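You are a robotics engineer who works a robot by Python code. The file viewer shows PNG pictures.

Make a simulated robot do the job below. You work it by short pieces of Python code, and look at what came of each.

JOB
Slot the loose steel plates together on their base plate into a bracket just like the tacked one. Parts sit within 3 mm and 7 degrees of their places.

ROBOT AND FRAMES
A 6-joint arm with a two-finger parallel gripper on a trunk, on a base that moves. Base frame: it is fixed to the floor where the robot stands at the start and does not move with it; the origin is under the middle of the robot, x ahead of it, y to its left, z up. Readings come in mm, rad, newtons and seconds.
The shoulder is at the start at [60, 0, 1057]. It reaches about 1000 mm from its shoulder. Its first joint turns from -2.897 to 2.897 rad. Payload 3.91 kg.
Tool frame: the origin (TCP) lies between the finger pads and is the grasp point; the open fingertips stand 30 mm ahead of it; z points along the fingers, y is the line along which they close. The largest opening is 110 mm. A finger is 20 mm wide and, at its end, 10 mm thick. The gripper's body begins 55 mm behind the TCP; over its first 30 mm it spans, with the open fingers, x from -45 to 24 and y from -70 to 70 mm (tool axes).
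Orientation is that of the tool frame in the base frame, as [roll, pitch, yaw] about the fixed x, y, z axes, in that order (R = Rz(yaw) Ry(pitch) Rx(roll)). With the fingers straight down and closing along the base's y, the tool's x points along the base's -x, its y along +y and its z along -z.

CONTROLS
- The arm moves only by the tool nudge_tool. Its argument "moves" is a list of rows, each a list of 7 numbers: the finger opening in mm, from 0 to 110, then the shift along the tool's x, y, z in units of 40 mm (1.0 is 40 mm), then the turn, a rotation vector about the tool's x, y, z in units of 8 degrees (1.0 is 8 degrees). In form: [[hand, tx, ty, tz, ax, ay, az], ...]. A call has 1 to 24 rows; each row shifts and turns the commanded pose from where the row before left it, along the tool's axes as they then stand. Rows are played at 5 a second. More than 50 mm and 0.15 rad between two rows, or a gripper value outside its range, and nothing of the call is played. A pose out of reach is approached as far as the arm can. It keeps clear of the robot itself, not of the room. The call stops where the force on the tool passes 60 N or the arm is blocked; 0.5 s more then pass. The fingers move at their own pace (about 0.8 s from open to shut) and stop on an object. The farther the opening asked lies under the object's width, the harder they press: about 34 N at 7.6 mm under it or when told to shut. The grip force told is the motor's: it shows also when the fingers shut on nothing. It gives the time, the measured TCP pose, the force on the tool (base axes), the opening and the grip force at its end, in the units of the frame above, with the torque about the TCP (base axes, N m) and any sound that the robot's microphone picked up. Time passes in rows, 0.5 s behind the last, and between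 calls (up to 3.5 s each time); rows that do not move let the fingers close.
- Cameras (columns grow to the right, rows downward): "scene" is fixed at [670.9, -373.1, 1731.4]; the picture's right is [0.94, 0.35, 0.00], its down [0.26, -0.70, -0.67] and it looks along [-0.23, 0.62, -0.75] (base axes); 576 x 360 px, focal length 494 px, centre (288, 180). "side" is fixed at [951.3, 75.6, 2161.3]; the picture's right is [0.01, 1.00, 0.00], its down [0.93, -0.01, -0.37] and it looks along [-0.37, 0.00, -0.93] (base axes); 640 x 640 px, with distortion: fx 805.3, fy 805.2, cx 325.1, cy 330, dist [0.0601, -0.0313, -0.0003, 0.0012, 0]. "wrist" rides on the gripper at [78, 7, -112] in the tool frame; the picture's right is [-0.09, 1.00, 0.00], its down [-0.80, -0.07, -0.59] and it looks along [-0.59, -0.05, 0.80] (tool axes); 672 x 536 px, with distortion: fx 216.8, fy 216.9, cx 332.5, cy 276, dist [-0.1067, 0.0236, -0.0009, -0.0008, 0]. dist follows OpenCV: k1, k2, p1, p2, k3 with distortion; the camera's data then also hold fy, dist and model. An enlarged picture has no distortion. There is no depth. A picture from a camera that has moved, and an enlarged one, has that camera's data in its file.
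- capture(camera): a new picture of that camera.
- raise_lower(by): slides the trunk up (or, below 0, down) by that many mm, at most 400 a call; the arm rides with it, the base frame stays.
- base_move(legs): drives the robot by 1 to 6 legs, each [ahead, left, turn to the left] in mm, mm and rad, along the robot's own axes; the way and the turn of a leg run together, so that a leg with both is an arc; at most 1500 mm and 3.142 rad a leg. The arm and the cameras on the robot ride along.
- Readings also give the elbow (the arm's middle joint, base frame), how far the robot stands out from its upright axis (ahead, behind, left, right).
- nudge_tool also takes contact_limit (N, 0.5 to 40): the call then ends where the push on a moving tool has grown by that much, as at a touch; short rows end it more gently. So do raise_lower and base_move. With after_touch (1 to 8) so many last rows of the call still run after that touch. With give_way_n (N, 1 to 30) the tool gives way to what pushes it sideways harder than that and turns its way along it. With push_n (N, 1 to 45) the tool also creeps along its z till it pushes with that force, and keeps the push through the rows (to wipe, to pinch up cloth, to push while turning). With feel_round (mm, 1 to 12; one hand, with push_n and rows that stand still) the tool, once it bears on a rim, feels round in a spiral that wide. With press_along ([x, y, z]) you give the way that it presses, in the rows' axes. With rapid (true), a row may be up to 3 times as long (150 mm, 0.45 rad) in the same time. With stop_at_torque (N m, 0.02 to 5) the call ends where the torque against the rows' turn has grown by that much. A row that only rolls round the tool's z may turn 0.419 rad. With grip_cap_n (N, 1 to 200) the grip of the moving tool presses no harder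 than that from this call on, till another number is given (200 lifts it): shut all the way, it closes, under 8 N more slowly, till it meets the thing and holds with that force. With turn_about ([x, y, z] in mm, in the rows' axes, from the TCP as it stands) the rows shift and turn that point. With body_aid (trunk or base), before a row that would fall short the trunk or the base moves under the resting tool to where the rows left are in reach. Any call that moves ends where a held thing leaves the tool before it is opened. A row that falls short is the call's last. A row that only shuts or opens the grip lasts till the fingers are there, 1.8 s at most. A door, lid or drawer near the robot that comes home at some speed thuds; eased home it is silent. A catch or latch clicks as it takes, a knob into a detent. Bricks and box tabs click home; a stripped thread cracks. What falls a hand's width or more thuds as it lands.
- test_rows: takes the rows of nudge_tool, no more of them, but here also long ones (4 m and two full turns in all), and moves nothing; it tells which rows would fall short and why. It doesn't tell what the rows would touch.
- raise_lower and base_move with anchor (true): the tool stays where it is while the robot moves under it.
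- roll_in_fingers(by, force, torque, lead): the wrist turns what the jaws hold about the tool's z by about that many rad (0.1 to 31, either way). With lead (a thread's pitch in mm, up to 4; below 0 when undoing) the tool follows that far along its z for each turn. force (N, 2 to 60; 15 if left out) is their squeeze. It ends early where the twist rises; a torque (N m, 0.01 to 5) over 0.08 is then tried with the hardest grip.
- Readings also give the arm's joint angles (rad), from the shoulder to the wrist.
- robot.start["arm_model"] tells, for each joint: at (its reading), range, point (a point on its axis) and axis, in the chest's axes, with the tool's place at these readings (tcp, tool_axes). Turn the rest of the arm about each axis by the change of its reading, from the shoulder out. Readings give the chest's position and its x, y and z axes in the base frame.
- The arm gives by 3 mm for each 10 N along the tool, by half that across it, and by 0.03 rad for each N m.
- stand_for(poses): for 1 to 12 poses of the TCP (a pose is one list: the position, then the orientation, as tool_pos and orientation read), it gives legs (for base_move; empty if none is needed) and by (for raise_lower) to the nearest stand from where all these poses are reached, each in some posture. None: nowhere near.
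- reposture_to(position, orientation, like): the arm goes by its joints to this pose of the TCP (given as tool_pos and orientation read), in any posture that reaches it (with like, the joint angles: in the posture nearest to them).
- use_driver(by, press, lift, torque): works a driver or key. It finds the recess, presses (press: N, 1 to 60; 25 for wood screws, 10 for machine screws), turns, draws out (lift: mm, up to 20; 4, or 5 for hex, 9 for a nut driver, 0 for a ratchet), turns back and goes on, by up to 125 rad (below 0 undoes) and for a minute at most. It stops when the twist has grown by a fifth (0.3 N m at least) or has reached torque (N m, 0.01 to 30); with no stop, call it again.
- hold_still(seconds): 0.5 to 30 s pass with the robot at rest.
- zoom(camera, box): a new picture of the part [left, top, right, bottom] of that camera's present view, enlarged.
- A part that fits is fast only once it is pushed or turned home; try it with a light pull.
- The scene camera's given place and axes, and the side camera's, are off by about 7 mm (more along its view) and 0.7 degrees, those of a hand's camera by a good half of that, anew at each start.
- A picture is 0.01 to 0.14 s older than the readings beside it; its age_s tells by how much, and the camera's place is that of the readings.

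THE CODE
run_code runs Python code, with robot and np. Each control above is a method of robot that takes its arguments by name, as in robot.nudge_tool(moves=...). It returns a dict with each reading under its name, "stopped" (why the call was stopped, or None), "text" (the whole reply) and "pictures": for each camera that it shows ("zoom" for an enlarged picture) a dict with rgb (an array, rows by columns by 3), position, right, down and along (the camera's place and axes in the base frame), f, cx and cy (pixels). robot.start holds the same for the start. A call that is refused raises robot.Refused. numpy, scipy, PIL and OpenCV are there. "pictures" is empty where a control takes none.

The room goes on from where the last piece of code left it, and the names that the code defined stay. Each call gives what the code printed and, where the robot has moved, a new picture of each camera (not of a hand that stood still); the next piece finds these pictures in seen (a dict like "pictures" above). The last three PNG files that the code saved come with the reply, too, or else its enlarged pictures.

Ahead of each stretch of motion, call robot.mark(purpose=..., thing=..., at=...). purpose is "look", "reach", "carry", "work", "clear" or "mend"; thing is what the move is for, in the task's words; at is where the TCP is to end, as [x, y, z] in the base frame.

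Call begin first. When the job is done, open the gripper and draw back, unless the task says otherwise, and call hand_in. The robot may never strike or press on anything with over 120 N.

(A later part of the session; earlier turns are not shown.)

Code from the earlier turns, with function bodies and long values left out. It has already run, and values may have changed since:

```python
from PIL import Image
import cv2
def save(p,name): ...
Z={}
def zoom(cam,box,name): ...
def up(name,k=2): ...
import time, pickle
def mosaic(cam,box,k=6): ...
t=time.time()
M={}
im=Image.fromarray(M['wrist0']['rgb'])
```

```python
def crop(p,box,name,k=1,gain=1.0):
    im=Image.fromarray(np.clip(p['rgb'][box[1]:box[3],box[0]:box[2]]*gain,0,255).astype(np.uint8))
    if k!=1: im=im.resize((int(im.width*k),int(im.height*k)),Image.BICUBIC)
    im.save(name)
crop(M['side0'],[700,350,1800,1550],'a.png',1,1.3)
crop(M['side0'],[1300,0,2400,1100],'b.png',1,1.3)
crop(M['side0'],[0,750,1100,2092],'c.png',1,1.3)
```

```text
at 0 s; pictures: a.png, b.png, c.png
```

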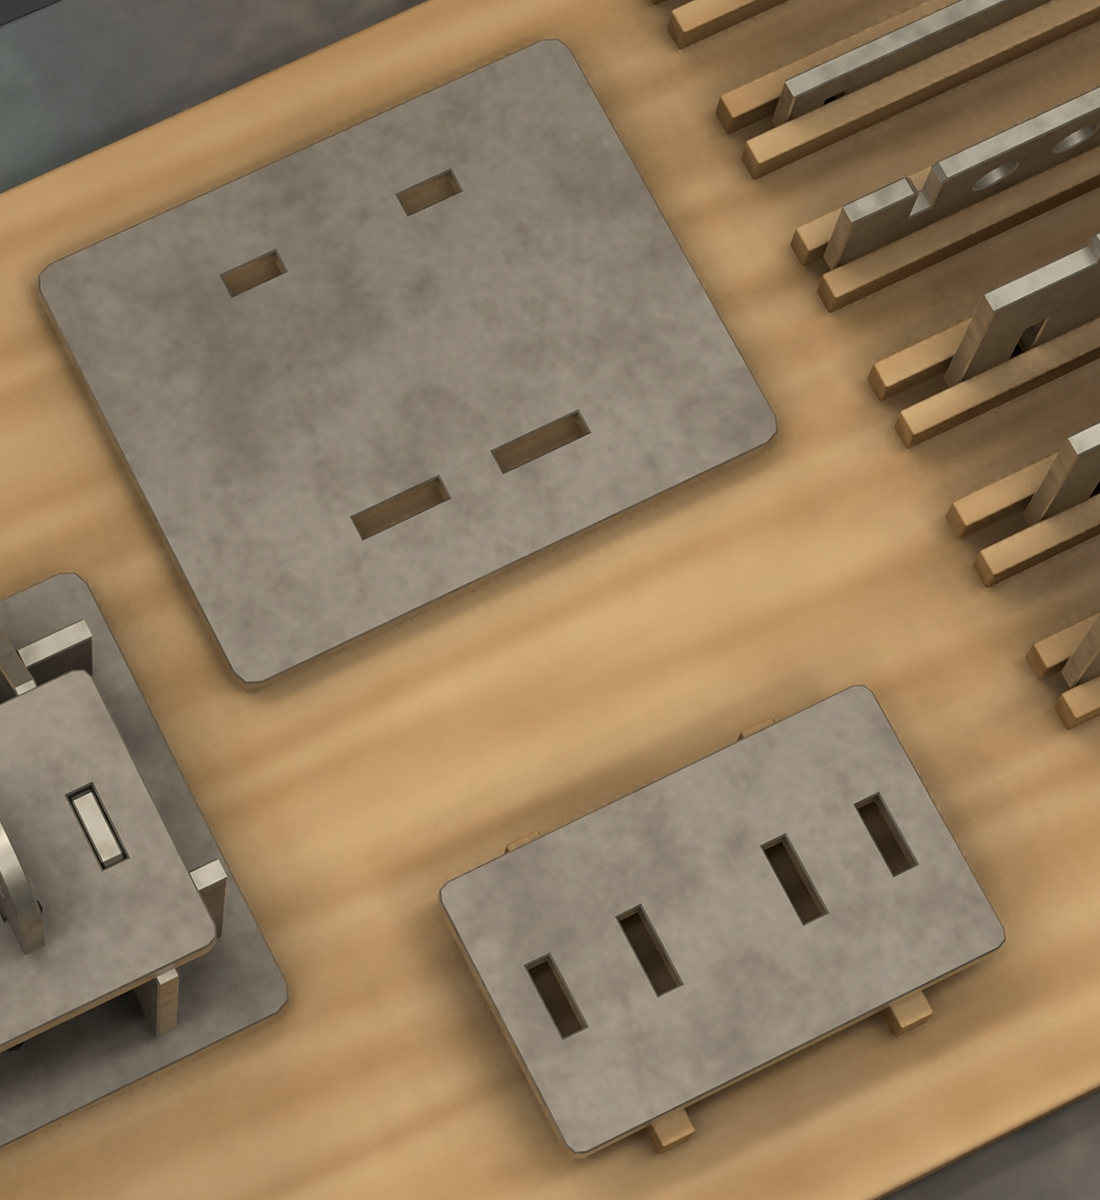

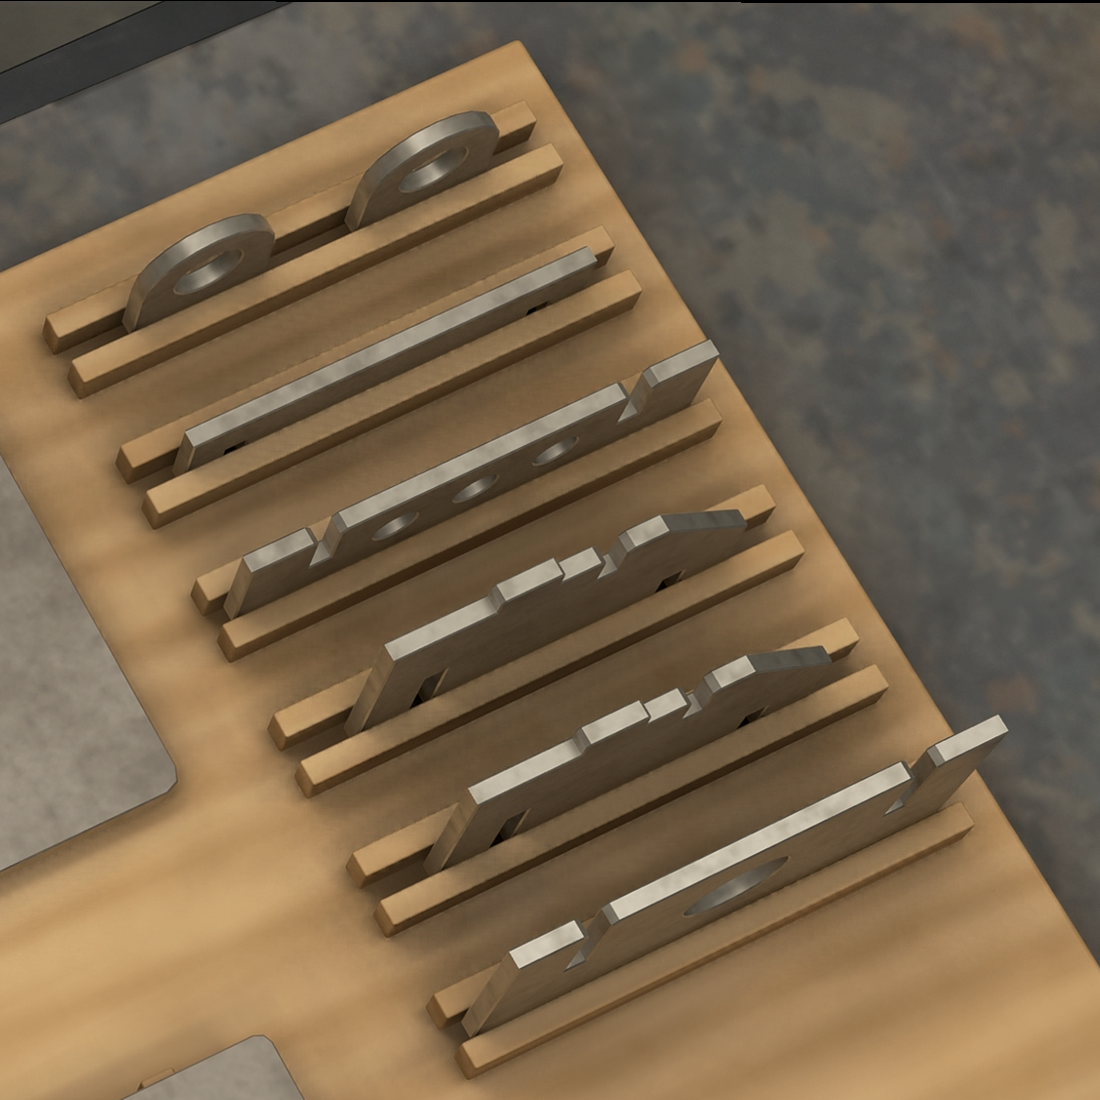

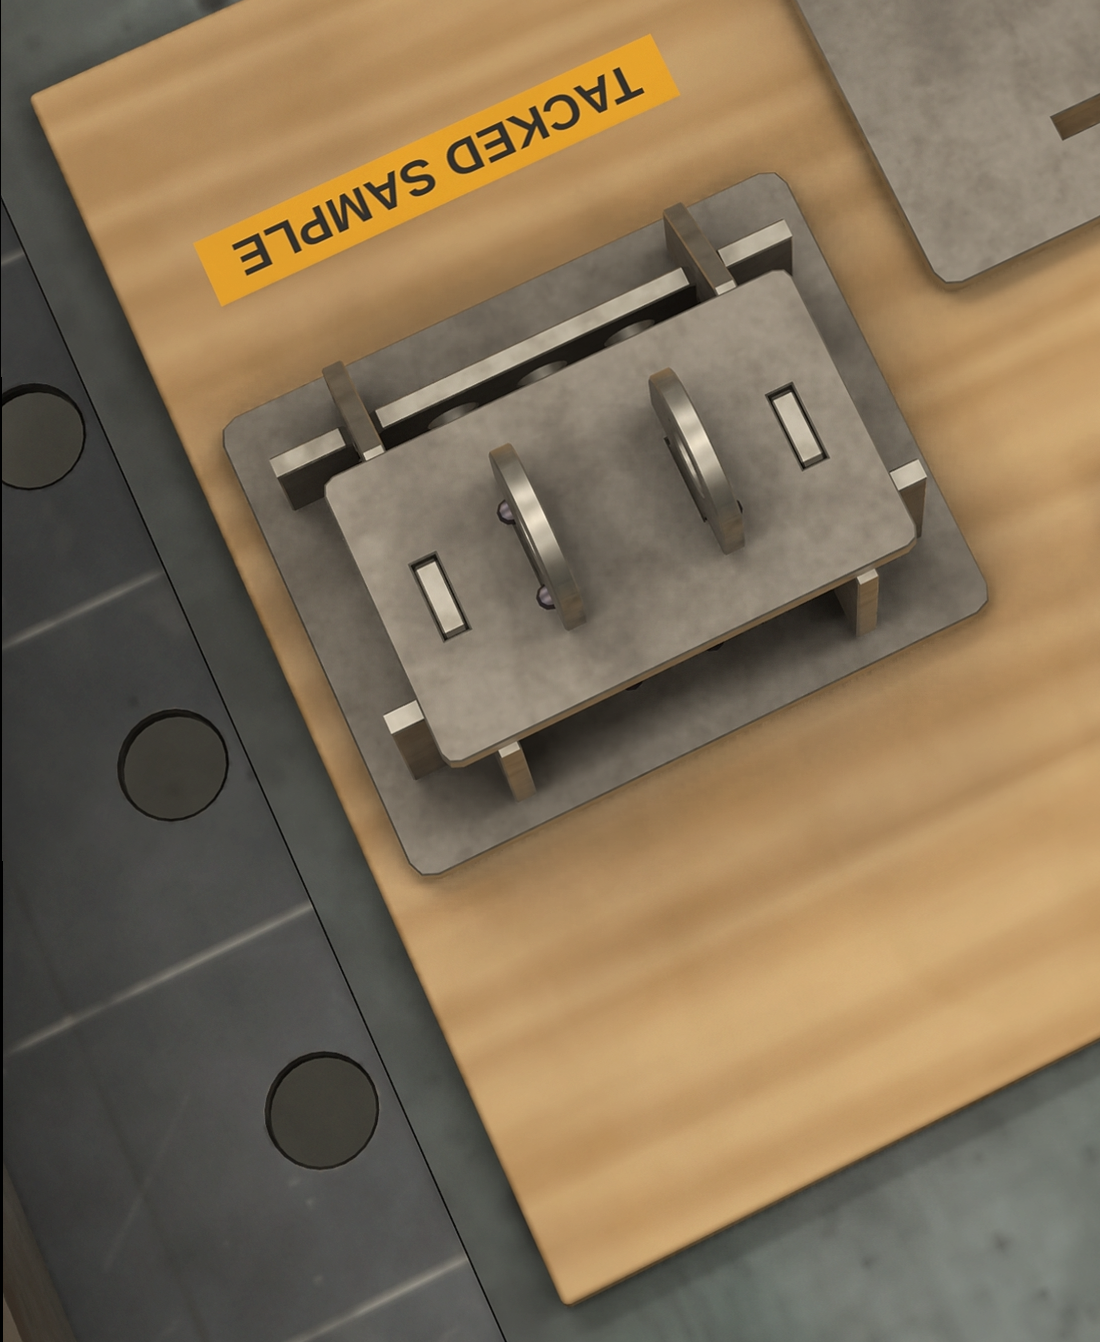

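```python
from scipy.spatial.transform import Rotation as Rot
from scipy.optimize import least_squares
np.set_printoptions(precision=2,suppress=True,linewidth=150)
def camRt(p):
    R=np.array([p['right'],p['down'],p['along']]).T
    U,_,Vt=np.linalg.svd(R); return U@Vt,np.array(p['position'],float)
def proj(p,X,Rt=None):
    R,t=Rt if Rt is not None else p.get('Rt',None) or camRt(p)
    q=(np.atleast_2d(X)-t)@R
    return np.c_[p['f']*q[:,0]/q[:,2]+p['cx'],p['f']*q[:,1]/q[:,2]+p['cy']]
def ray(p,uv,Rt=None):
    R,t=Rt if Rt is not None else p.get('Rt',None) or camRt(p)
    d=R@np.array([(uv[0]-p['cx'])/p['f'],(uv[1]-p['cy'])/p['f'],1]); return t,d/np.linalg.norm(d)
def tri(obs):
    A=np.zeros((3,3));b=np.zeros(3)
    for p,uv in obs:
        t,d=ray(p,uv); P=np.eye(3)-np.outer(d,d); A+=P;b+=P@t
    return np.linalg.solve(A,b)
O={}
def add(n,view,pts,off=(0,0)):
    for i,q in enumerate(pts):
        if q is not None: O.setdefault(f'{n}{i}',{})[view]=np.array(q,float)+off
a=(700,350)
add('S1_','side0',[(220,276),(276,249),(287,271),(231,297)],a);add('S1_','scene0',[(244,863),(241,819),(262,818),(266,862)]);add('S1_','wrist0',[(549,337),(599,317),(598,331),(549,351)])
add('S2_','side0',[(396,195),(452,169),(463,190),(407,216)],a);add('S2_','scene0',[(231,723),(228,682),(249,681),(253,722)]);add('S2_','wrist0',[(722,266),(776,244),(774,259),(719,281)])
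add('S3_','side0',[(350,517),(440,476),(452,498),(362,540)],a);add('S3_','scene0',[(481,845),(471,776),(493,775),(504,843)]);add('S3_','wrist0',[(539,484),(610,459),(609,471),(538,495)])
add('S4_','side0',[(491,451),(579,410),(591,432),(503,473)],a);add('S4_','scene0',[(465,735),(455,671),(476,669),(487,733)]);add('S4_','wrist0',[(658,439),(734,412),(733,423),(657,450)])
add('T1_','side0',[(524,965),(548,953),(588,1027),(564,1039)],a);add('T1_','scene0',[(895,840),(891,821),(955,818),(960,836)]);add('T1_','wrist0',[(507,707),(522,702),(521,725),(506,730)])
add('T4_','side0',[(854,804),(878,793),(918,864),(895,876)],a);add('T4_','scene0',[(831,595),(827,579),(888,575),(893,591)]);add('T4_','wrist0',[(746,630),(764,624),(757,651),(740,657)])
add('Bd','side0',[(1820,40)]);add('Bd','scene0',[(54,191)])
add('Lb','side0',[(652,784),(680,845)]);add('Lb','scene0',[(288,1117),(351,1112)]);add('Lb','wrist0',[(298,444),(300,476)])
add('Sm','side0',[(765,1145),(792,1132),(830,1208),(804,1221)]);add('Sm','scene0',[(733,1024),(728,1000),(802,996),None]);add('Sm','wrist0',[(392,771),(411,765),(411,794),(392,800)])
add('TW','side0',[(509,953),(518,969),(999,715),(1008,730)],(1300,0));add('TW','scene0',[(782,339),(798,338),(707,51),(720,50)])
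names=list(O); X0=np.array([tri([(M[v],uv) for v,uv in O[n].items()]) for n in names])
views=['side0','scene0','wrist0']
def pert(p,d):
    R,t=camRt(p); return Rot.from_rotvec(d[3:]).as_matrix()@R,t+d[:3]
def res(x):
    r=[];X=x[18:].reshape(-1,3)
    for i,v in enumerate(views):
        d=x[6*i:6*i+6];Rt=pert(M[v],d); s=0.55 if 'wrist' in v else 1
        r+=list(d[:3]/(5*s))+list(d[3:]/(np.radians(.45)*s))
        for j,n in enumerate(names):
            if v in O[n]: r+=list(proj(M[v],X[j],Rt)[0]-O[n][v])
    z=X[:16,2]; r+=list((z-z.mean())/0.05)
    z=X[16:24,2]; r+=list((z-z.mean())/0.05)
    z=X[24:27,2]; r+=list((z-z.mean())/0.2)
    return np.array(r)
s=least_squares(res,np.r_[np.zeros(18),X0.ravel()],x_scale='jac')
print(np.sqrt(np.mean(s.fun**2)))
for i,v in enumerate(views): d=s.x[6*i:6*i+6];print(v,d[:3],np.degrees(d[3:]));M[v]['Rt']=pert(M[v],d)
X=s.x[18:].reshape(-1,3)
P=dict(zip(names,X))
b=(P['S2_1']+P['S2_2']+P['S4_1']+P['S4_2']-P['S1_0']-P['S1_3']-P['S3_0']-P['S3_3']); th=np.arctan2(-b[0],b[1]); c0=X[:16].mean(0)
print(np.degrees(th),c0)
Rb=Rot.from_euler('z',th).as_matrix()
for n in names: print(n,P[n],(P[n]-c0)@Rb)
```

```text
0.6484244631567813
side0 [-2.68  2.17  0.35] [ 0.   -0.03 -0.01]
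scene0 [ 0.7 -3.8 -0.1] [0.25 0.23 0.52]
wrist0 [ 0.6   0.5  -0.08] [ 0.4  0.3 -0.2]
25.10439211612361 [511.15 165.56 872.23]
S1_0 [487.41 113.76 872.23] [-43.48 -36.84  -0.  ]
S1_1 [480.12 129.46 872.23] [-43.42 -19.53  -0.  ]
S1_2 [486.53 132.52 872.23] [-36.32 -19.48  -0.  ]
S1_3 [493.8  116.89 872.23] [-36.37 -36.72   0.  ]
S2_0 [463.45 164.48 872.24] [-43.65  19.26   0.  ]
S2_1 [456.33 180.19 872.23] [-43.44  36.51  -0.  ]
S2_2 [462.6  183.35 872.23] [-36.42  36.7   -0.  ]
S2_3 [469.94 167.53 872.23] [-36.49  19.27   0.  ]
S3_0 [559.03 148.62 872.23] [ 36.17 -35.66   0.  ]
S3_1 [547.78 173.56 872.23] [36.56 -8.3  -0.  ]
S3_2 [554.32 176.74 872.23] [43.83 -8.19  0.  ]
S3_3 [565.74 151.88 872.23] [ 43.62 -35.55   0.  ]
S4_0 [540.35 188.52 872.23] [36.18  8.41  0.  ]
S4_1 [528.99 213.16 872.23] [36.35 35.53 -0.  ]
S4_2 [535.27 216.51 872.23] [43.46 35.9  -0.  ]
S4_3 [546.78 191.84 872.23] [43.41  8.68  0.  ]
T1_0 [687.91 190.35 886.61] [170.58 -52.54  14.38]
T1_1 [684.95 196.83 886.61] [170.64 -45.43  14.38]
T1_2 [704.49 206.34 886.59] [192.38 -45.1   14.36]
T1_3 [707.52 199.97 886.6 ] [192.41 -52.16  14.37]
T4_0 [645.27 280.83 886.6 ] [170.35  47.48  14.37]
T4_1 [642.33 287.37 886.6 ] [170.47  54.65  14.37]
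T4_2 [661.73 296.88 886.6 ] [192.07  55.03  14.37]
T4_3 [664.89 290.59 886.6 ] [192.26  47.99  14.37]
Bd0 [301.46 386.38 864.3 ] [-96.2  288.92  -7.94]
Lb0 [531.4   37.34 864.36] [ -36.07 -124.71   -7.87]
Lb1 [549.29  45.51 864.34] [ -16.4  -124.89   -7.89]
Sm0 [656.    69.35 950.69] [  90.34 -148.58   78.46]
Sm1 [652.7   76.27 950.68] [  90.3  -140.91   78.45]
Sm2 [672.61  85.56 950.69] [ 112.26 -140.94   78.46]
Sm3 [675.97  78.91 950.77] [ 112.48 -148.39   78.54]
TW0 [605.22 342.35 941.44] [160.19 120.18  69.21]
TW1 [610.12 343.99 942.61] [165.32 119.59  70.38]
TW2 [541.51 478.21 941.64] [160.13 270.23  69.41]
TW3 [546.06 479.8  942.42] [164.94 269.75  70.19]
at 0 s; pictures: none, as the robot has not moved
```

```python
def W(q): return np.asarray(q,float)@Rb.T+c0
def Bf(X): return (np.asarray(X,float)-c0)@Rb
def rect(p,o,e1,e2,r1,r2,k=6,gain=1.3,step=10):
    u=np.arange(r1[0],r1[1],1/k); v=np.arange(r2[1],r2[0],-1/k)
    U,V=np.meshgrid(u,v); Q=np.array(o)+U[...,None]*np.array(e1)+V[...,None]*np.array(e2)
    uv=proj(p,W(Q.reshape(-1,3))).reshape(*U.shape,2).astype(np.float32)
    im=np.clip(cv2.remap(p['rgb'],uv[...,0],uv[...,1],cv2.INTER_CUBIC)*gain,0,255).astype(np.uint8)
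    for a in np.arange(np.ceil(r1[0]/step)*step,r1[1],step):
        x=int(round((a-r1[0])*k)); cv2.putText(im,str(int(a)),(x-8,12),0,0.38,(255,255,0),1)
        for b in np.arange(np.ceil(r2[0]/step)*step,r2[1],step):
            y=int(round((r2[1]-b)*k)); cv2.circle(im,(x,y),1,(0,255,255),-1)
    for b in np.arange(np.ceil(r2[0]/step)*step,r2[1],step):
        y=int(round((r2[1]-b)*k)); cv2.putText(im,str(int(b)),(0,y+4),0,0.38,(255,255,0),1)
    return im
def T2(a,b): return Bf(tri([(M['side0'],np.array(a)+(1300,0)),(M['scene0'],b)]))
print('low',T2((251,573),(416,414)),T2((242,558),(400,415)),T2((719,354),(372,123)))
print('tie',T2((194,446),(289,433)),T2((597,260),(260,177)))
print('rib1',T2((394,661),(538,334)),T2((668,530),(507,165)))
print('rib2',T2((476,805),(663,326)),T2((754,670),(625,158)))
print('rail',T2((54,332),(152,499)),T2((81,378),(195,497)),T2((466,1059),(800,460)),T2((441,1010),(757,462)))
Image.fromarray(rect(M['side0'],[0,0,0],[1,0,0],[0,1,0],(-80,80),(-95,95),5)).save('a.png')
Image.fromarray(np.hstack([rect(M['side0'],[0,0,14.4],[1,0,0],[0,1,0],(125,240),(-80,80),6),rect(M['side0'],[0,0,78.5],[1,0,0],[0,1,0],(40,155),(-275,-115),6)])).save('b.png')
```

```text
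low [ 30.58 119.52  40.35] [ 25.12 119.91  39.49] [ 30.29 269.31  40.54]
tie [-14.42 128.84  22.64] [-14.65 260.4   22.8 ]
rib1 [ 75.29 135.03  62.64] [ 75.27 220.03  63.54]
rib2 [120.29 134.26  64.01] [120.12 220.    64.01]
rail [-66.32 113.19   9.15] [-50.59 113.69   8.22] [172.3  112.33  11.03] [156.99 113.7    9.33]
at 0 s; pictures: a.png, b.png
```

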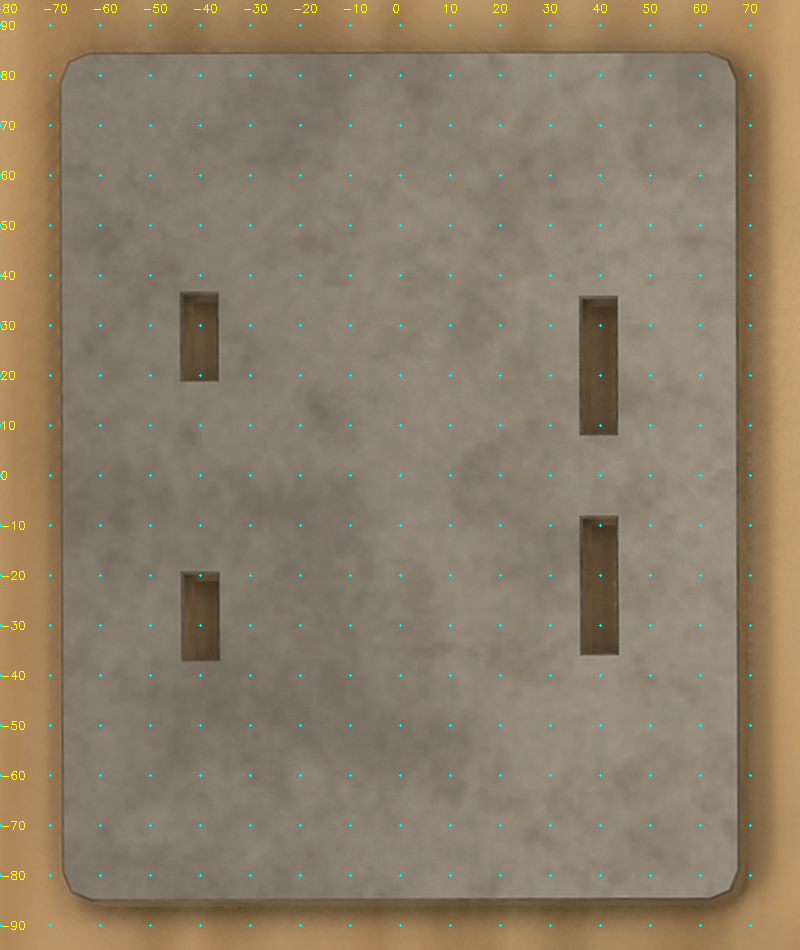

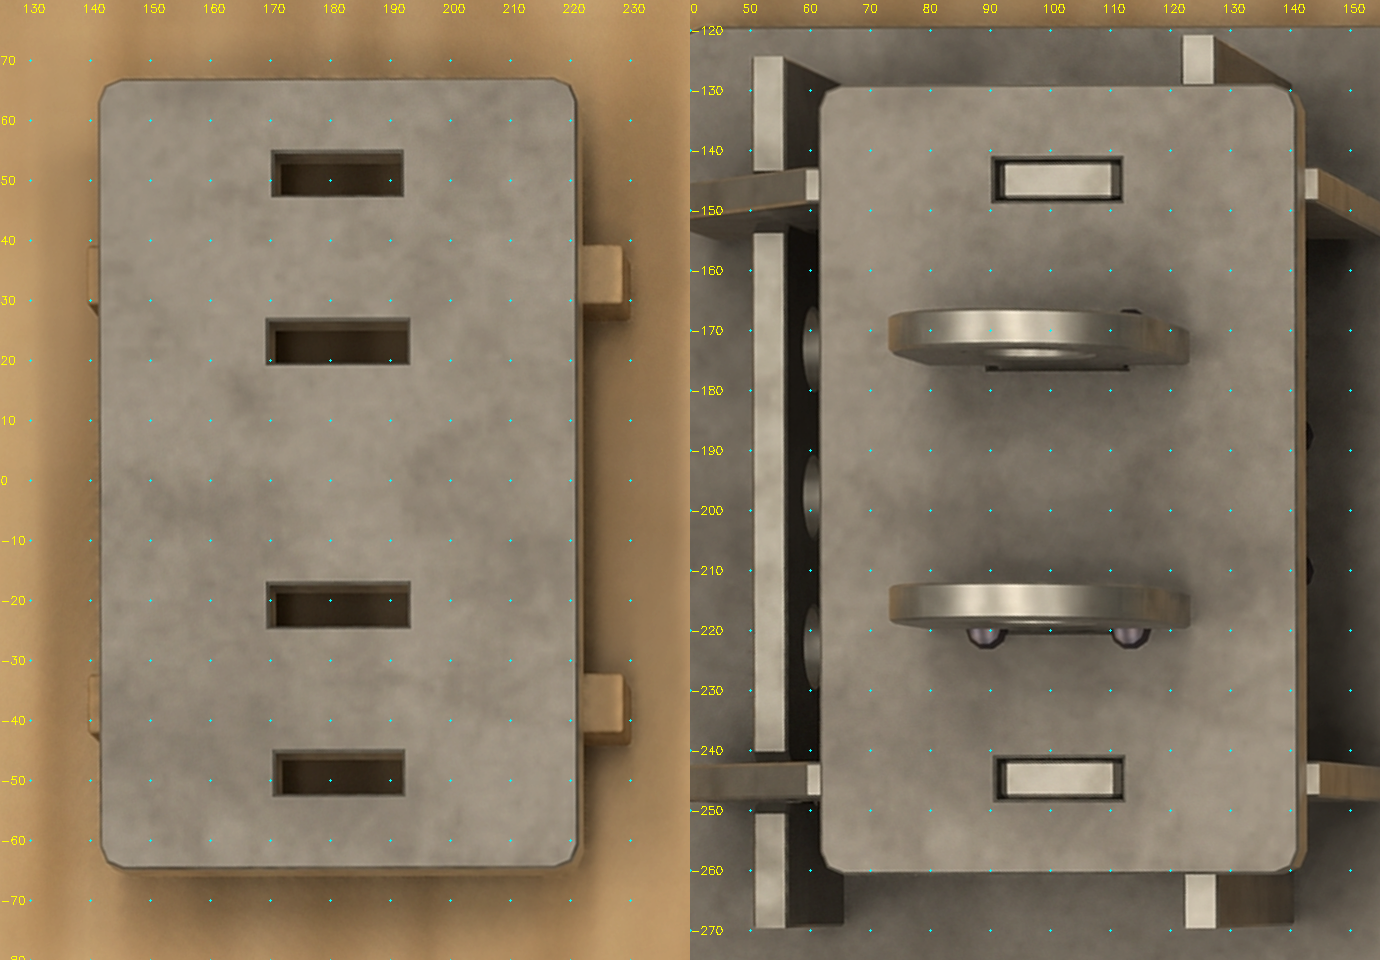

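```python
ims=[rect(M['side0'],[A,0,0],[0,1,0],[0,0,1],(105,285),(-10,zt),7,1.6) for A,zt in [(-59.6,45),(-14.6,35),(30.3,50)]]
Image.fromarray(np.vstack(ims)).save('a.png')
ims=[rect(M['side0'],[A,0,0],[0,1,0],[0,0,1],(105,285),(-5,zt),7,1.6) for A,zt in [(120.3,80),(165.2,80)]]
Image.fromarray(np.vstack(ims)).save('b.png')
ims=[rect(M['scene0'],[0,-147.3,0],[1,0,0],[0,0,1],(15,160),(-10,90),7,1.8),rect(M['wrist0'],[0,-147.3,0],[1,0,0],[0,0,1],(15,160),(-10,90),7,2.2)]
Image.fromarray(np.vstack(ims)).save('c.png')
```

```text
at 0 s; pictures: a.png, b.png, c.png
```

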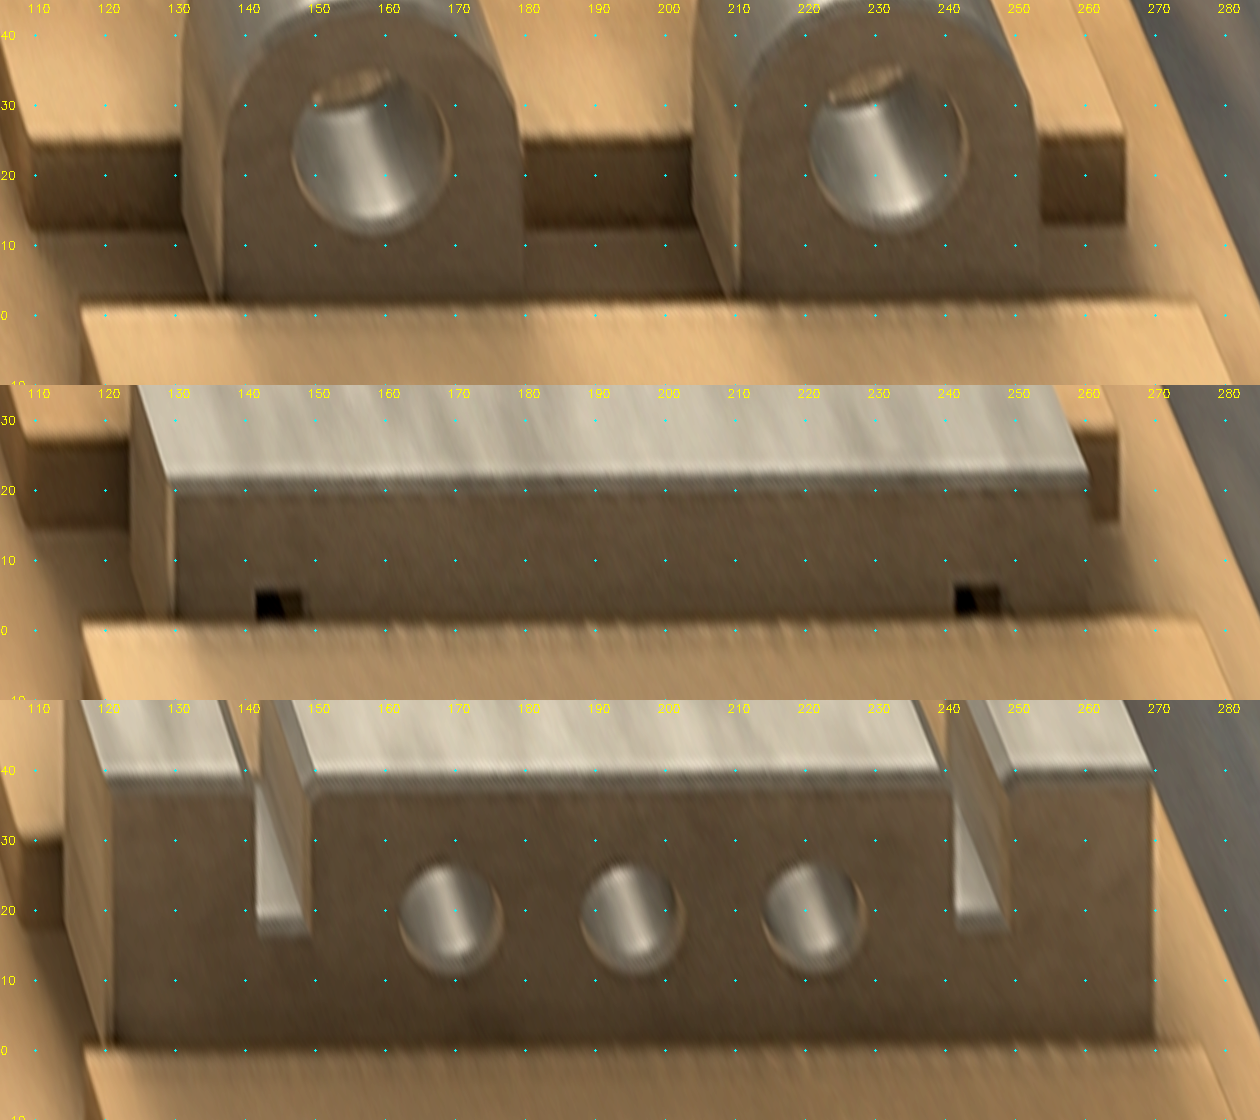

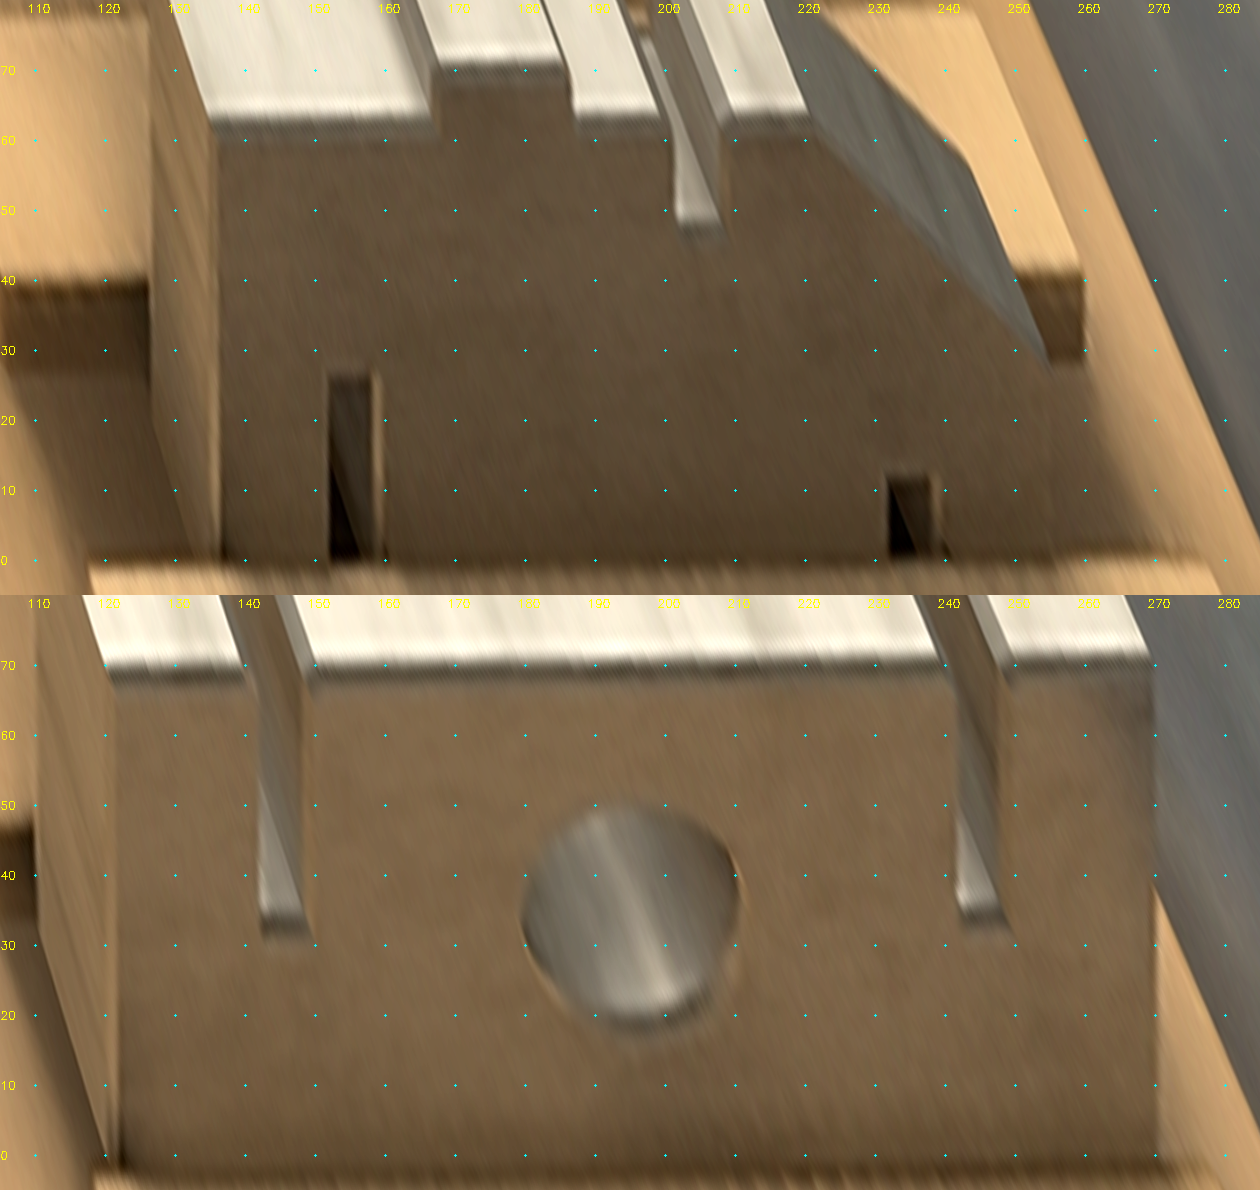

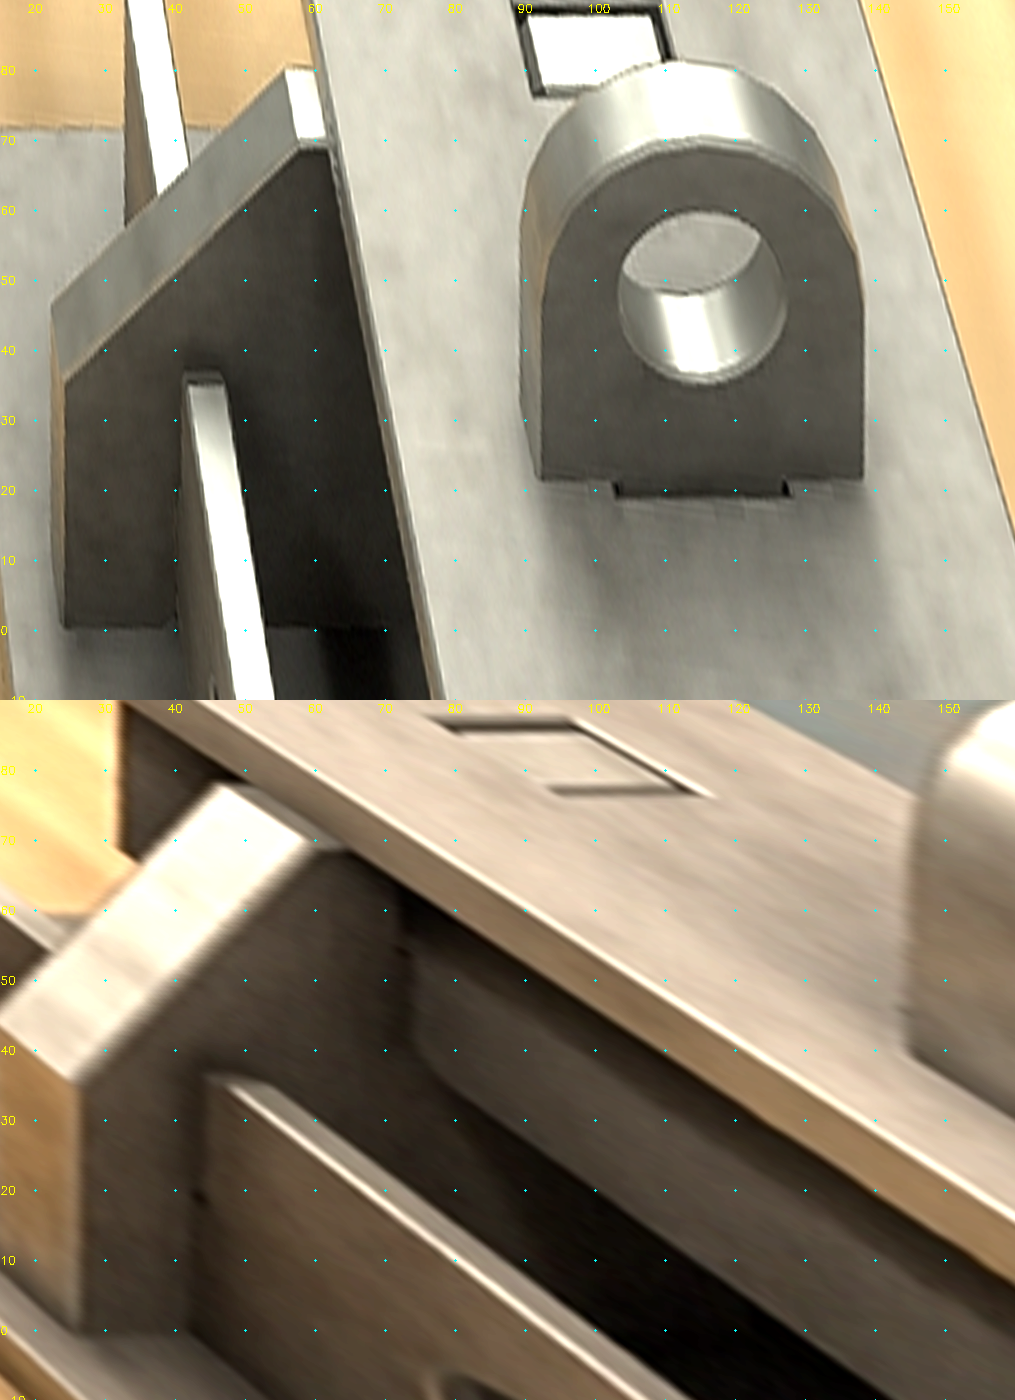

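```python
src=r'''
import numpy as np, cv2
from scipy.spatial.transform import Rotation as Rot
from scipy.optimize import least_squares
from scipy.ndimage import map_coordinates, gaussian_filter1d
from PIL import Image
def TT(R=None,t=(0,0,0)):
    T=np.eye(4); T[:3,3]=t
    if R is not None: T[:3,:3]=R
    return T
def Rz(d): return Rot.from_euler('z',d,degrees=True).as_matrix()
def dT(d): return TT(Rot.from_rotvec(np.radians(d[3:])).as_matrix(),d[:3])
def t6(T): return np.r_[T[:3,3],np.degrees(Rot.from_matrix(T[:3,:3]).as_rotvec())]
inv=np.linalg.inv
def ap(T,X): return np.asarray(X,float)@T[:3,:3].T+T[:3,3]
def rc(x,y,w,h): return [(x-w/2,y-h/2),(x+w/2,y-h/2),(x+w/2,y+h/2),(x-w/2,y+h/2)]
def circ(x,y,r,n=24): return [(x+r*np.cos(a),y+r*np.sin(a)) for a in np.arange(n)*2*np.pi/n]
def rrect(w,h,r):
    o=[]
    for k,(sx,sy) in enumerate([(1,1),(-1,1),(-1,-1),(1,-1)]):
        for a in np.radians(90*k+np.array([0,30,60,90])): o.append((sx*(w/2-r)+r*np.cos(a),sy*(h/2-r)+r*np.sin(a)))
    return o
UP=np.array([[0,0,1],[1,0,0],[0,1,0]],float)  # (u,v,w)->(x=w,y=u,z=v)
class Prism:
    def __init__(s,polys,w0,w1,up=False,inset=0.2,step=2.0):
        s.L=TT(UP if up else None); s.w0,s.w1=w0+inset,w1-inset; s.polys=[]
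        for i,p in enumerate(polys):
            p=np.array(p,float); ar=np.sum(p[:,0]*np.roll(p[:,1],-1)-p[:,1]*np.roll(p[:,0],-1))
            if (ar>0)!=(i==0): p=p[::-1]
            d=np.roll(p,-1,0)-p; d/=np.linalg.norm(d,axis=1)[:,None]; n=np.c_[-d[:,1],d[:,0]]; m=np.roll(n,1,0)
            s.polys.append(p+inset*(n+m)/(1+np.sum(n*m,1))[:,None])
        s.lo=np.r_[s.polys[0].min(0),s.w0]; s.hi=np.r_[s.polys[0].max(0),s.w1]
        s.k=min(20,3000/np.max(s.hi[:2]-s.lo[:2])); sz=((s.hi-s.lo)[:2]*s.k+3).astype(int); s.mask=np.zeros((sz[1],sz[0]),np.uint8)
        for i,p in enumerate(s.polys): cv2.fillPoly(s.mask,[np.round((p-s.lo[:2])*s.k).astype(np.int32)],1 if i==0 else 0)
        s.mask=cv2.erode(s.mask,np.ones((3,3),np.uint8))
        P=[];D=[]
        def seg(a,b,mg):
            a=np.array(a);b=np.array(b);L=np.linalg.norm(b-a)
            if L<2*mg+0.5: return
            n=max(1,int(round((L-2*mg)/step)))
            for f in (mg+(np.arange(n)+.5)*(L-2*mg)/n)/L: P.append(a+(b-a)*f);D.append((b-a)/L)
        for p in s.polys:
            d=np.roll(p,-1,0)-p; d/=np.linalg.norm(d,axis=1)[:,None]; cs=np.sum(d*np.roll(d,1,0),1)
            for i in range(len(p)):
                j=(i+1)%len(p)
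                for w in (s.w0,s.w1): seg([*p[i],w],[*p[j],w],0.7 if cs[i]<0.8 else 0)
                if cs[i]<0.8: seg([*p[i],s.w0],[*p[i],s.w1],0.3)
        s.P=ap(s.L,P); s.D=np.array(D)@s.L[:3,:3].T
    def hides(s,T,X,c):
        Ti=inv(T@s.L); x=ap(Ti,X); d=ap(Ti,c)-x; L=np.linalg.norm(d,axis=1); d=d/L[:,None]; d[np.abs(d)<1e-9]=1e-9
        a=(s.lo+.02-x)/d;b=(s.hi-.02-x)/d; t0=np.maximum(np.minimum(a,b).max(1),0.15); t1=np.minimum(np.maximum(a,b).min(1),L)
        out=np.zeros(len(X),bool); i=np.where(t1>t0)[0]
        if len(i):
            tt=t0[i,None]+(t1-t0)[i,None]*np.linspace(0,1,40); q=x[i,None,:2]+tt[...,None]*d[i,None,:2]
            q=np.round((q-s.lo[:2])*s.k).astype(int); out[i]=s.mask[q[...,1].clip(0,s.mask.shape[0]-1),q[...,0].clip(0,s.mask.shape[1]-1)].any(1)
        return out
SW=7.2;CH=1.5;TB=7.5
def notch(u,v,dep,sg=1,w=SW):  # walking in +u; dep signed into the plate
    s=np.sign(dep); return [(u-w/2-CH,v),(u-w/2,v+s*CH),(u-w/2,v+dep),(u+w/2,v+dep),(u+w/2,v+s*CH),(u+w/2+CH,v)][::sg]
def tab(u,v,dep,w,sg=1):
    s=np.sign(dep); return [(u-w/2,v),(u-w/2,v+dep-s*CH),(u-w/2+CH,v+dep),(u+w/2-CH,v+dep),(u+w/2,v+dep-s*CH),(u+w/2,v)][::sg]
def wall(h,tu,tw,holes): return Prism([[(-75,0)]+tab(-tu,0,-TB,tw)+tab(tu,0,-TB,tw)+[(75,0),(75,h)]+notch(50,h,-h/2-.5,-1)+notch(-50,h,-h/2-.5,-1)+[(-75,h)]]+holes,-3,3,True)
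def rib(tu=-18,nu=10): return Prism([[(-60,0)]+notch(-40,0,35.5)+notch(40,0,20.5)+[(60,0),(60,35),(26,70)]+notch(nu,70,-15.5,-1)+tab(tu,70,TB,20,-1)+[(-60,70)]],-3,3,True)
G={}
G['low']=wall(40,28,16,[circ(u,20,7) for u in(-26,0,26)]);G['tall']=wall(70,22,26,[circ(0,35,15)]);G['rib']=rib()
G['tie']=Prism([[(-66,0)]+notch(-50,0,15.5)+notch(50,0,15.5)+[(66,0),(66,30),(-66,30)]],-3,3,True)
G['lug']=Prism([[(-22,0)]+tab(0,0,-TB,22)+[(22,0)]+[(22*np.cos(a),24+22*np.sin(a)) for a in np.linspace(0,np.pi,13)],circ(0,24,11)],-3,3,True)
G['base']=Prism([rrect(136,170,6)]+[rc(-40,b,SW,17.2) for b in(-28,28)]+[rc(40,b,SW,27.2) for b in(-22,22)],-8,0)
G['top']=Prism([rrect(80,132,5)]+[rc(0,b,21.2,SW) for b in(-50,50)]+[rc(0,b,23.2,SW) for b in(-22,22)],0,8)
G['rail']=Prism([rc(0,0,8,160)],0,12,step=4)
def pj(v,Tc,X):
    q=ap(inv(Tc),X); return np.c_[v['f']*q[:,0]/q[:,2]+v['cx'],v['f']*q[:,1]/q[:,2]+v['cy']],q[:,2]
def visible(v,Tc,objs,n,occ=()):
    g,T=objs[n]; X=ap(T,g.P); uv,z=pj(v,Tc,X); H,Wd=v['rgb'].shape[:2]
    ok=(z>20)&(uv[:,0]>8)&(uv[:,0]<Wd-9)&(uv[:,1]>8)&(uv[:,1]<H-9); i=np.where(ok)[0]
    for g2,T2 in list(objs.values())+list(occ):
        if len(i): i=i[~g2.hides(T2,X[i],Tc[:3,3])]
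    return i,uv[i],z[i]
def match(v,Tc,objs,n,rng,occ=(),thr=0.02):
    if 'lg' not in v:
        v['lg']=[np.log(cv2.GaussianBlur(v['rgb'][...,c].astype(np.float32),(0,0),0.7)+40) for c in range(3)]
        v['valid']=cv2.erode((v['rgb'].sum(2)>0).astype(np.uint8),np.ones((3,3),np.uint8))
    i,uv,z=visible(v,Tc,objs,n,occ); g,T=objs[n]
    if len(i)==0: return None
    u2,_=pj(v,Tc,ap(T,g.P[i]+.1*g.D[i])); d=u2-uv; ln=np.linalg.norm(d,axis=1); d/=ln[:,None]+1e-12; nr=np.c_[-d[:,1],d[:,0]]
    rp=np.maximum(rng*v['f']/z,2.0); s=np.arange(-np.ceil(rp.max())-2,np.ceil(rp.max())+2.1,.5)
    gr=0
    for c in range(3):
        pr=0
        for o in(-1.5,0,1.5):
            q=uv[:,None]+s[None,:,None]*nr[:,None]+o*d[:,None]; pr=pr+map_coordinates(v['lg'][c],[q[...,1],q[...,0]],order=1,mode='nearest')/3
        gr=gr+gaussian_filter1d(pr,1.2,axis=1,order=1)**2
    gr=np.sqrt(gr/3)*2
    pk=np.zeros_like(gr,bool); pk[:,1:-1]=(gr[:,1:-1]>=gr[:,:-2])&(gr[:,1:-1]>gr[:,2:])
    sc=gr*pk*(np.abs(s)[None]<=rp[:,None])*np.exp(-.5*(s[None]/rp[:,None])**2)
    j=sc.argmax(1).clip(1,len(s)-2); r=np.arange(len(j)); a,b,c=gr[r,j-1],gr[r,j],gr[r,j+1]
    off=s[j]+.5*np.clip(.5*(a-c)/(a-2*b+c-1e-12),-1,1); q=uv+off[:,None]*nr
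    ok=(sc[r,j]>thr)&(ln*z/v['f']>0.02)&(v['valid'][q[:,1].astype(int).clip(0,v['valid'].shape[0]-1),q[:,0].astype(int).clip(0,v['valid'].shape[1]-1)]>0)
    return g.P[i][ok],q[ok],nr[ok],(z/v['f'])[ok]
def fit(build,x0,sig,V,use,rngs=(2,1.2,.8,.6),extra=None,sm=0.25,verbose=True,xp=None):
    """build(x)->(cams{view:T},objs{view:{name:(g,T)}},occ{view:[]})"""
    x=np.array(x0,float); xp=x.copy() if xp is None else xp; sig=np.array(sig,float)
    for rng in rngs:
        cams,objs,occ=build(x); Ms=[]
        for vn in cams:
            for n in objs[vn]:
                if use(vn,n):
                    m=match(V[vn],cams[vn],objs[vn],n,rng,occ.get(vn,()))
                    if m is not None and len(m[0]): Ms.append((vn,n,m))
        c=max(rng/3,sm)
        def raw(x):
            cams,objs,_=build(x)
            return [np.sum((pj(V[vn],cams[vn],ap(objs[vn][n][1],m[0]))[0]-m[1])*m[2],1)*m[3] for vn,n,m in Ms]
        def res(x):
            r=np.concatenate(raw(x))/c; r=np.sign(r)*np.sqrt(np.log1p(r*r))*0.5
            return np.r_[r,(x-xp)/sig,extra(x) if extra else []]
        s=least_squares(res,x,x_scale='jac',max_nfev=12,diff_step=None); x=s.x
    rr=raw(x)
    if verbose:
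        for vn in cams:
            r=[a for a,b in zip(rr,Ms) if b[0]==vn]
            if r: r=np.concatenate(r); print('  ',vn,len(r),'pts, median |r| mm %.3f'%np.median(np.abs(r)))
    return x,np.sqrt(np.diag(np.linalg.pinv(s.jac.T@s.jac)))
def overlay(v,Tc,objs,name,occ=(),around=None,k=1,gain=1.4,mg=40,only=None):
    pts={n:visible(v,Tc,objs,n,occ)[1] for n in objs if only is None or n in only}
    H,Wd=v['rgb'].shape[:2]; lo=np.array([0,0]);hi=np.array([Wd,H])
    if around:
        a=np.vstack([pj(v,Tc,ap(objs[n][1],objs[n][0].P))[0] for n in around]); lo=np.maximum(a.min(0)-mg,0).astype(int); hi=np.minimum(a.max(0)+mg,hi).astype(int)
    im=np.clip(v['rgb'][lo[1]:hi[1],lo[0]:hi[0]]*gain,0,255).astype(np.uint8); k=min(k,1500/max(im.shape[:2]))
    im=cv2.resize(im,None,fx=k,fy=k,interpolation=cv2.INTER_CUBIC)
    for n,p in pts.items():
        for q in ((p-lo+.5)*k-.5): cv2.circle(im,(int(round(q[0]*8)),int(round(q[1]*8))),7,(255,40,40) if around and n==around[0] else (0,255,255),-1,cv2.LINE_AA,3)
    if name: Image.fromarray(im).save(name)
    return im
'''
open('vis.py','w').write(src); exec(src)
T_wb=TT(Rb,c0)
def camB(p): 
    R,t=p.get('Rt') or camRt(p); return inv(T_wb)@TT(R,t)
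C={v:camB(M[v]) for v in views}
GOAL={'low':TT(None,(-40,0,0)),'tall':TT(None,(40,0,0)),'rib1':TT(Rz(90),(0,-50,0)),'rib2':TT(Rz(90),(0,50,0)),'tie':TT(None,(-10,0,40)),'top':TT(None,(18,0,70)),'lug1':TT(Rz(90),(18,-22,78)),'lug2':TT(Rz(90),(18,22,78))}
def kind(n): return n.replace('s_','').rstrip('0123456789')
S={'base':TT(),'low':TT(None,(27.6,195,-.5)),'tall':TT(None,(162.6,195,-.5)),'rib1':TT(None,(72.6,195,-8)),'rib2':TT(None,(117.6,195,-8)),'tie':TT(None,(-17.4,195,-8)),'top':TT(None,(181.4,1.2,6.4)),'lug1':TT(None,(-62.4,158,-.5)),'lug2':TT(None,(-62.4,232,-.5))}
for i in range(12): S[f'rail{i}']=TT(None,(-62.4+45*(i//2)+(8 if i%2 else -8),195,-8))
Ts=TT(None,(83.6,-194.7,0)); S['s_base']=Ts
for n in GOAL: S['s_'+n]=Ts@GOAL[n]
def objs_of(S): return {n:(G[kind(n)],T) for n,T in S.items()}
overlay(M['side0'],C['side0'],objs_of(S),'a.png',around=['tall','rail0','rail11'],k=1.4)
overlay(M['scene0'],C['scene0'],objs_of(S),'b.png')
overlay(M['wrist0'],C['wrist0'],objs_of(S),'c.png',k=1.3)
```

```text
at 0 s; pictures: a.png, b.png, c.png
```

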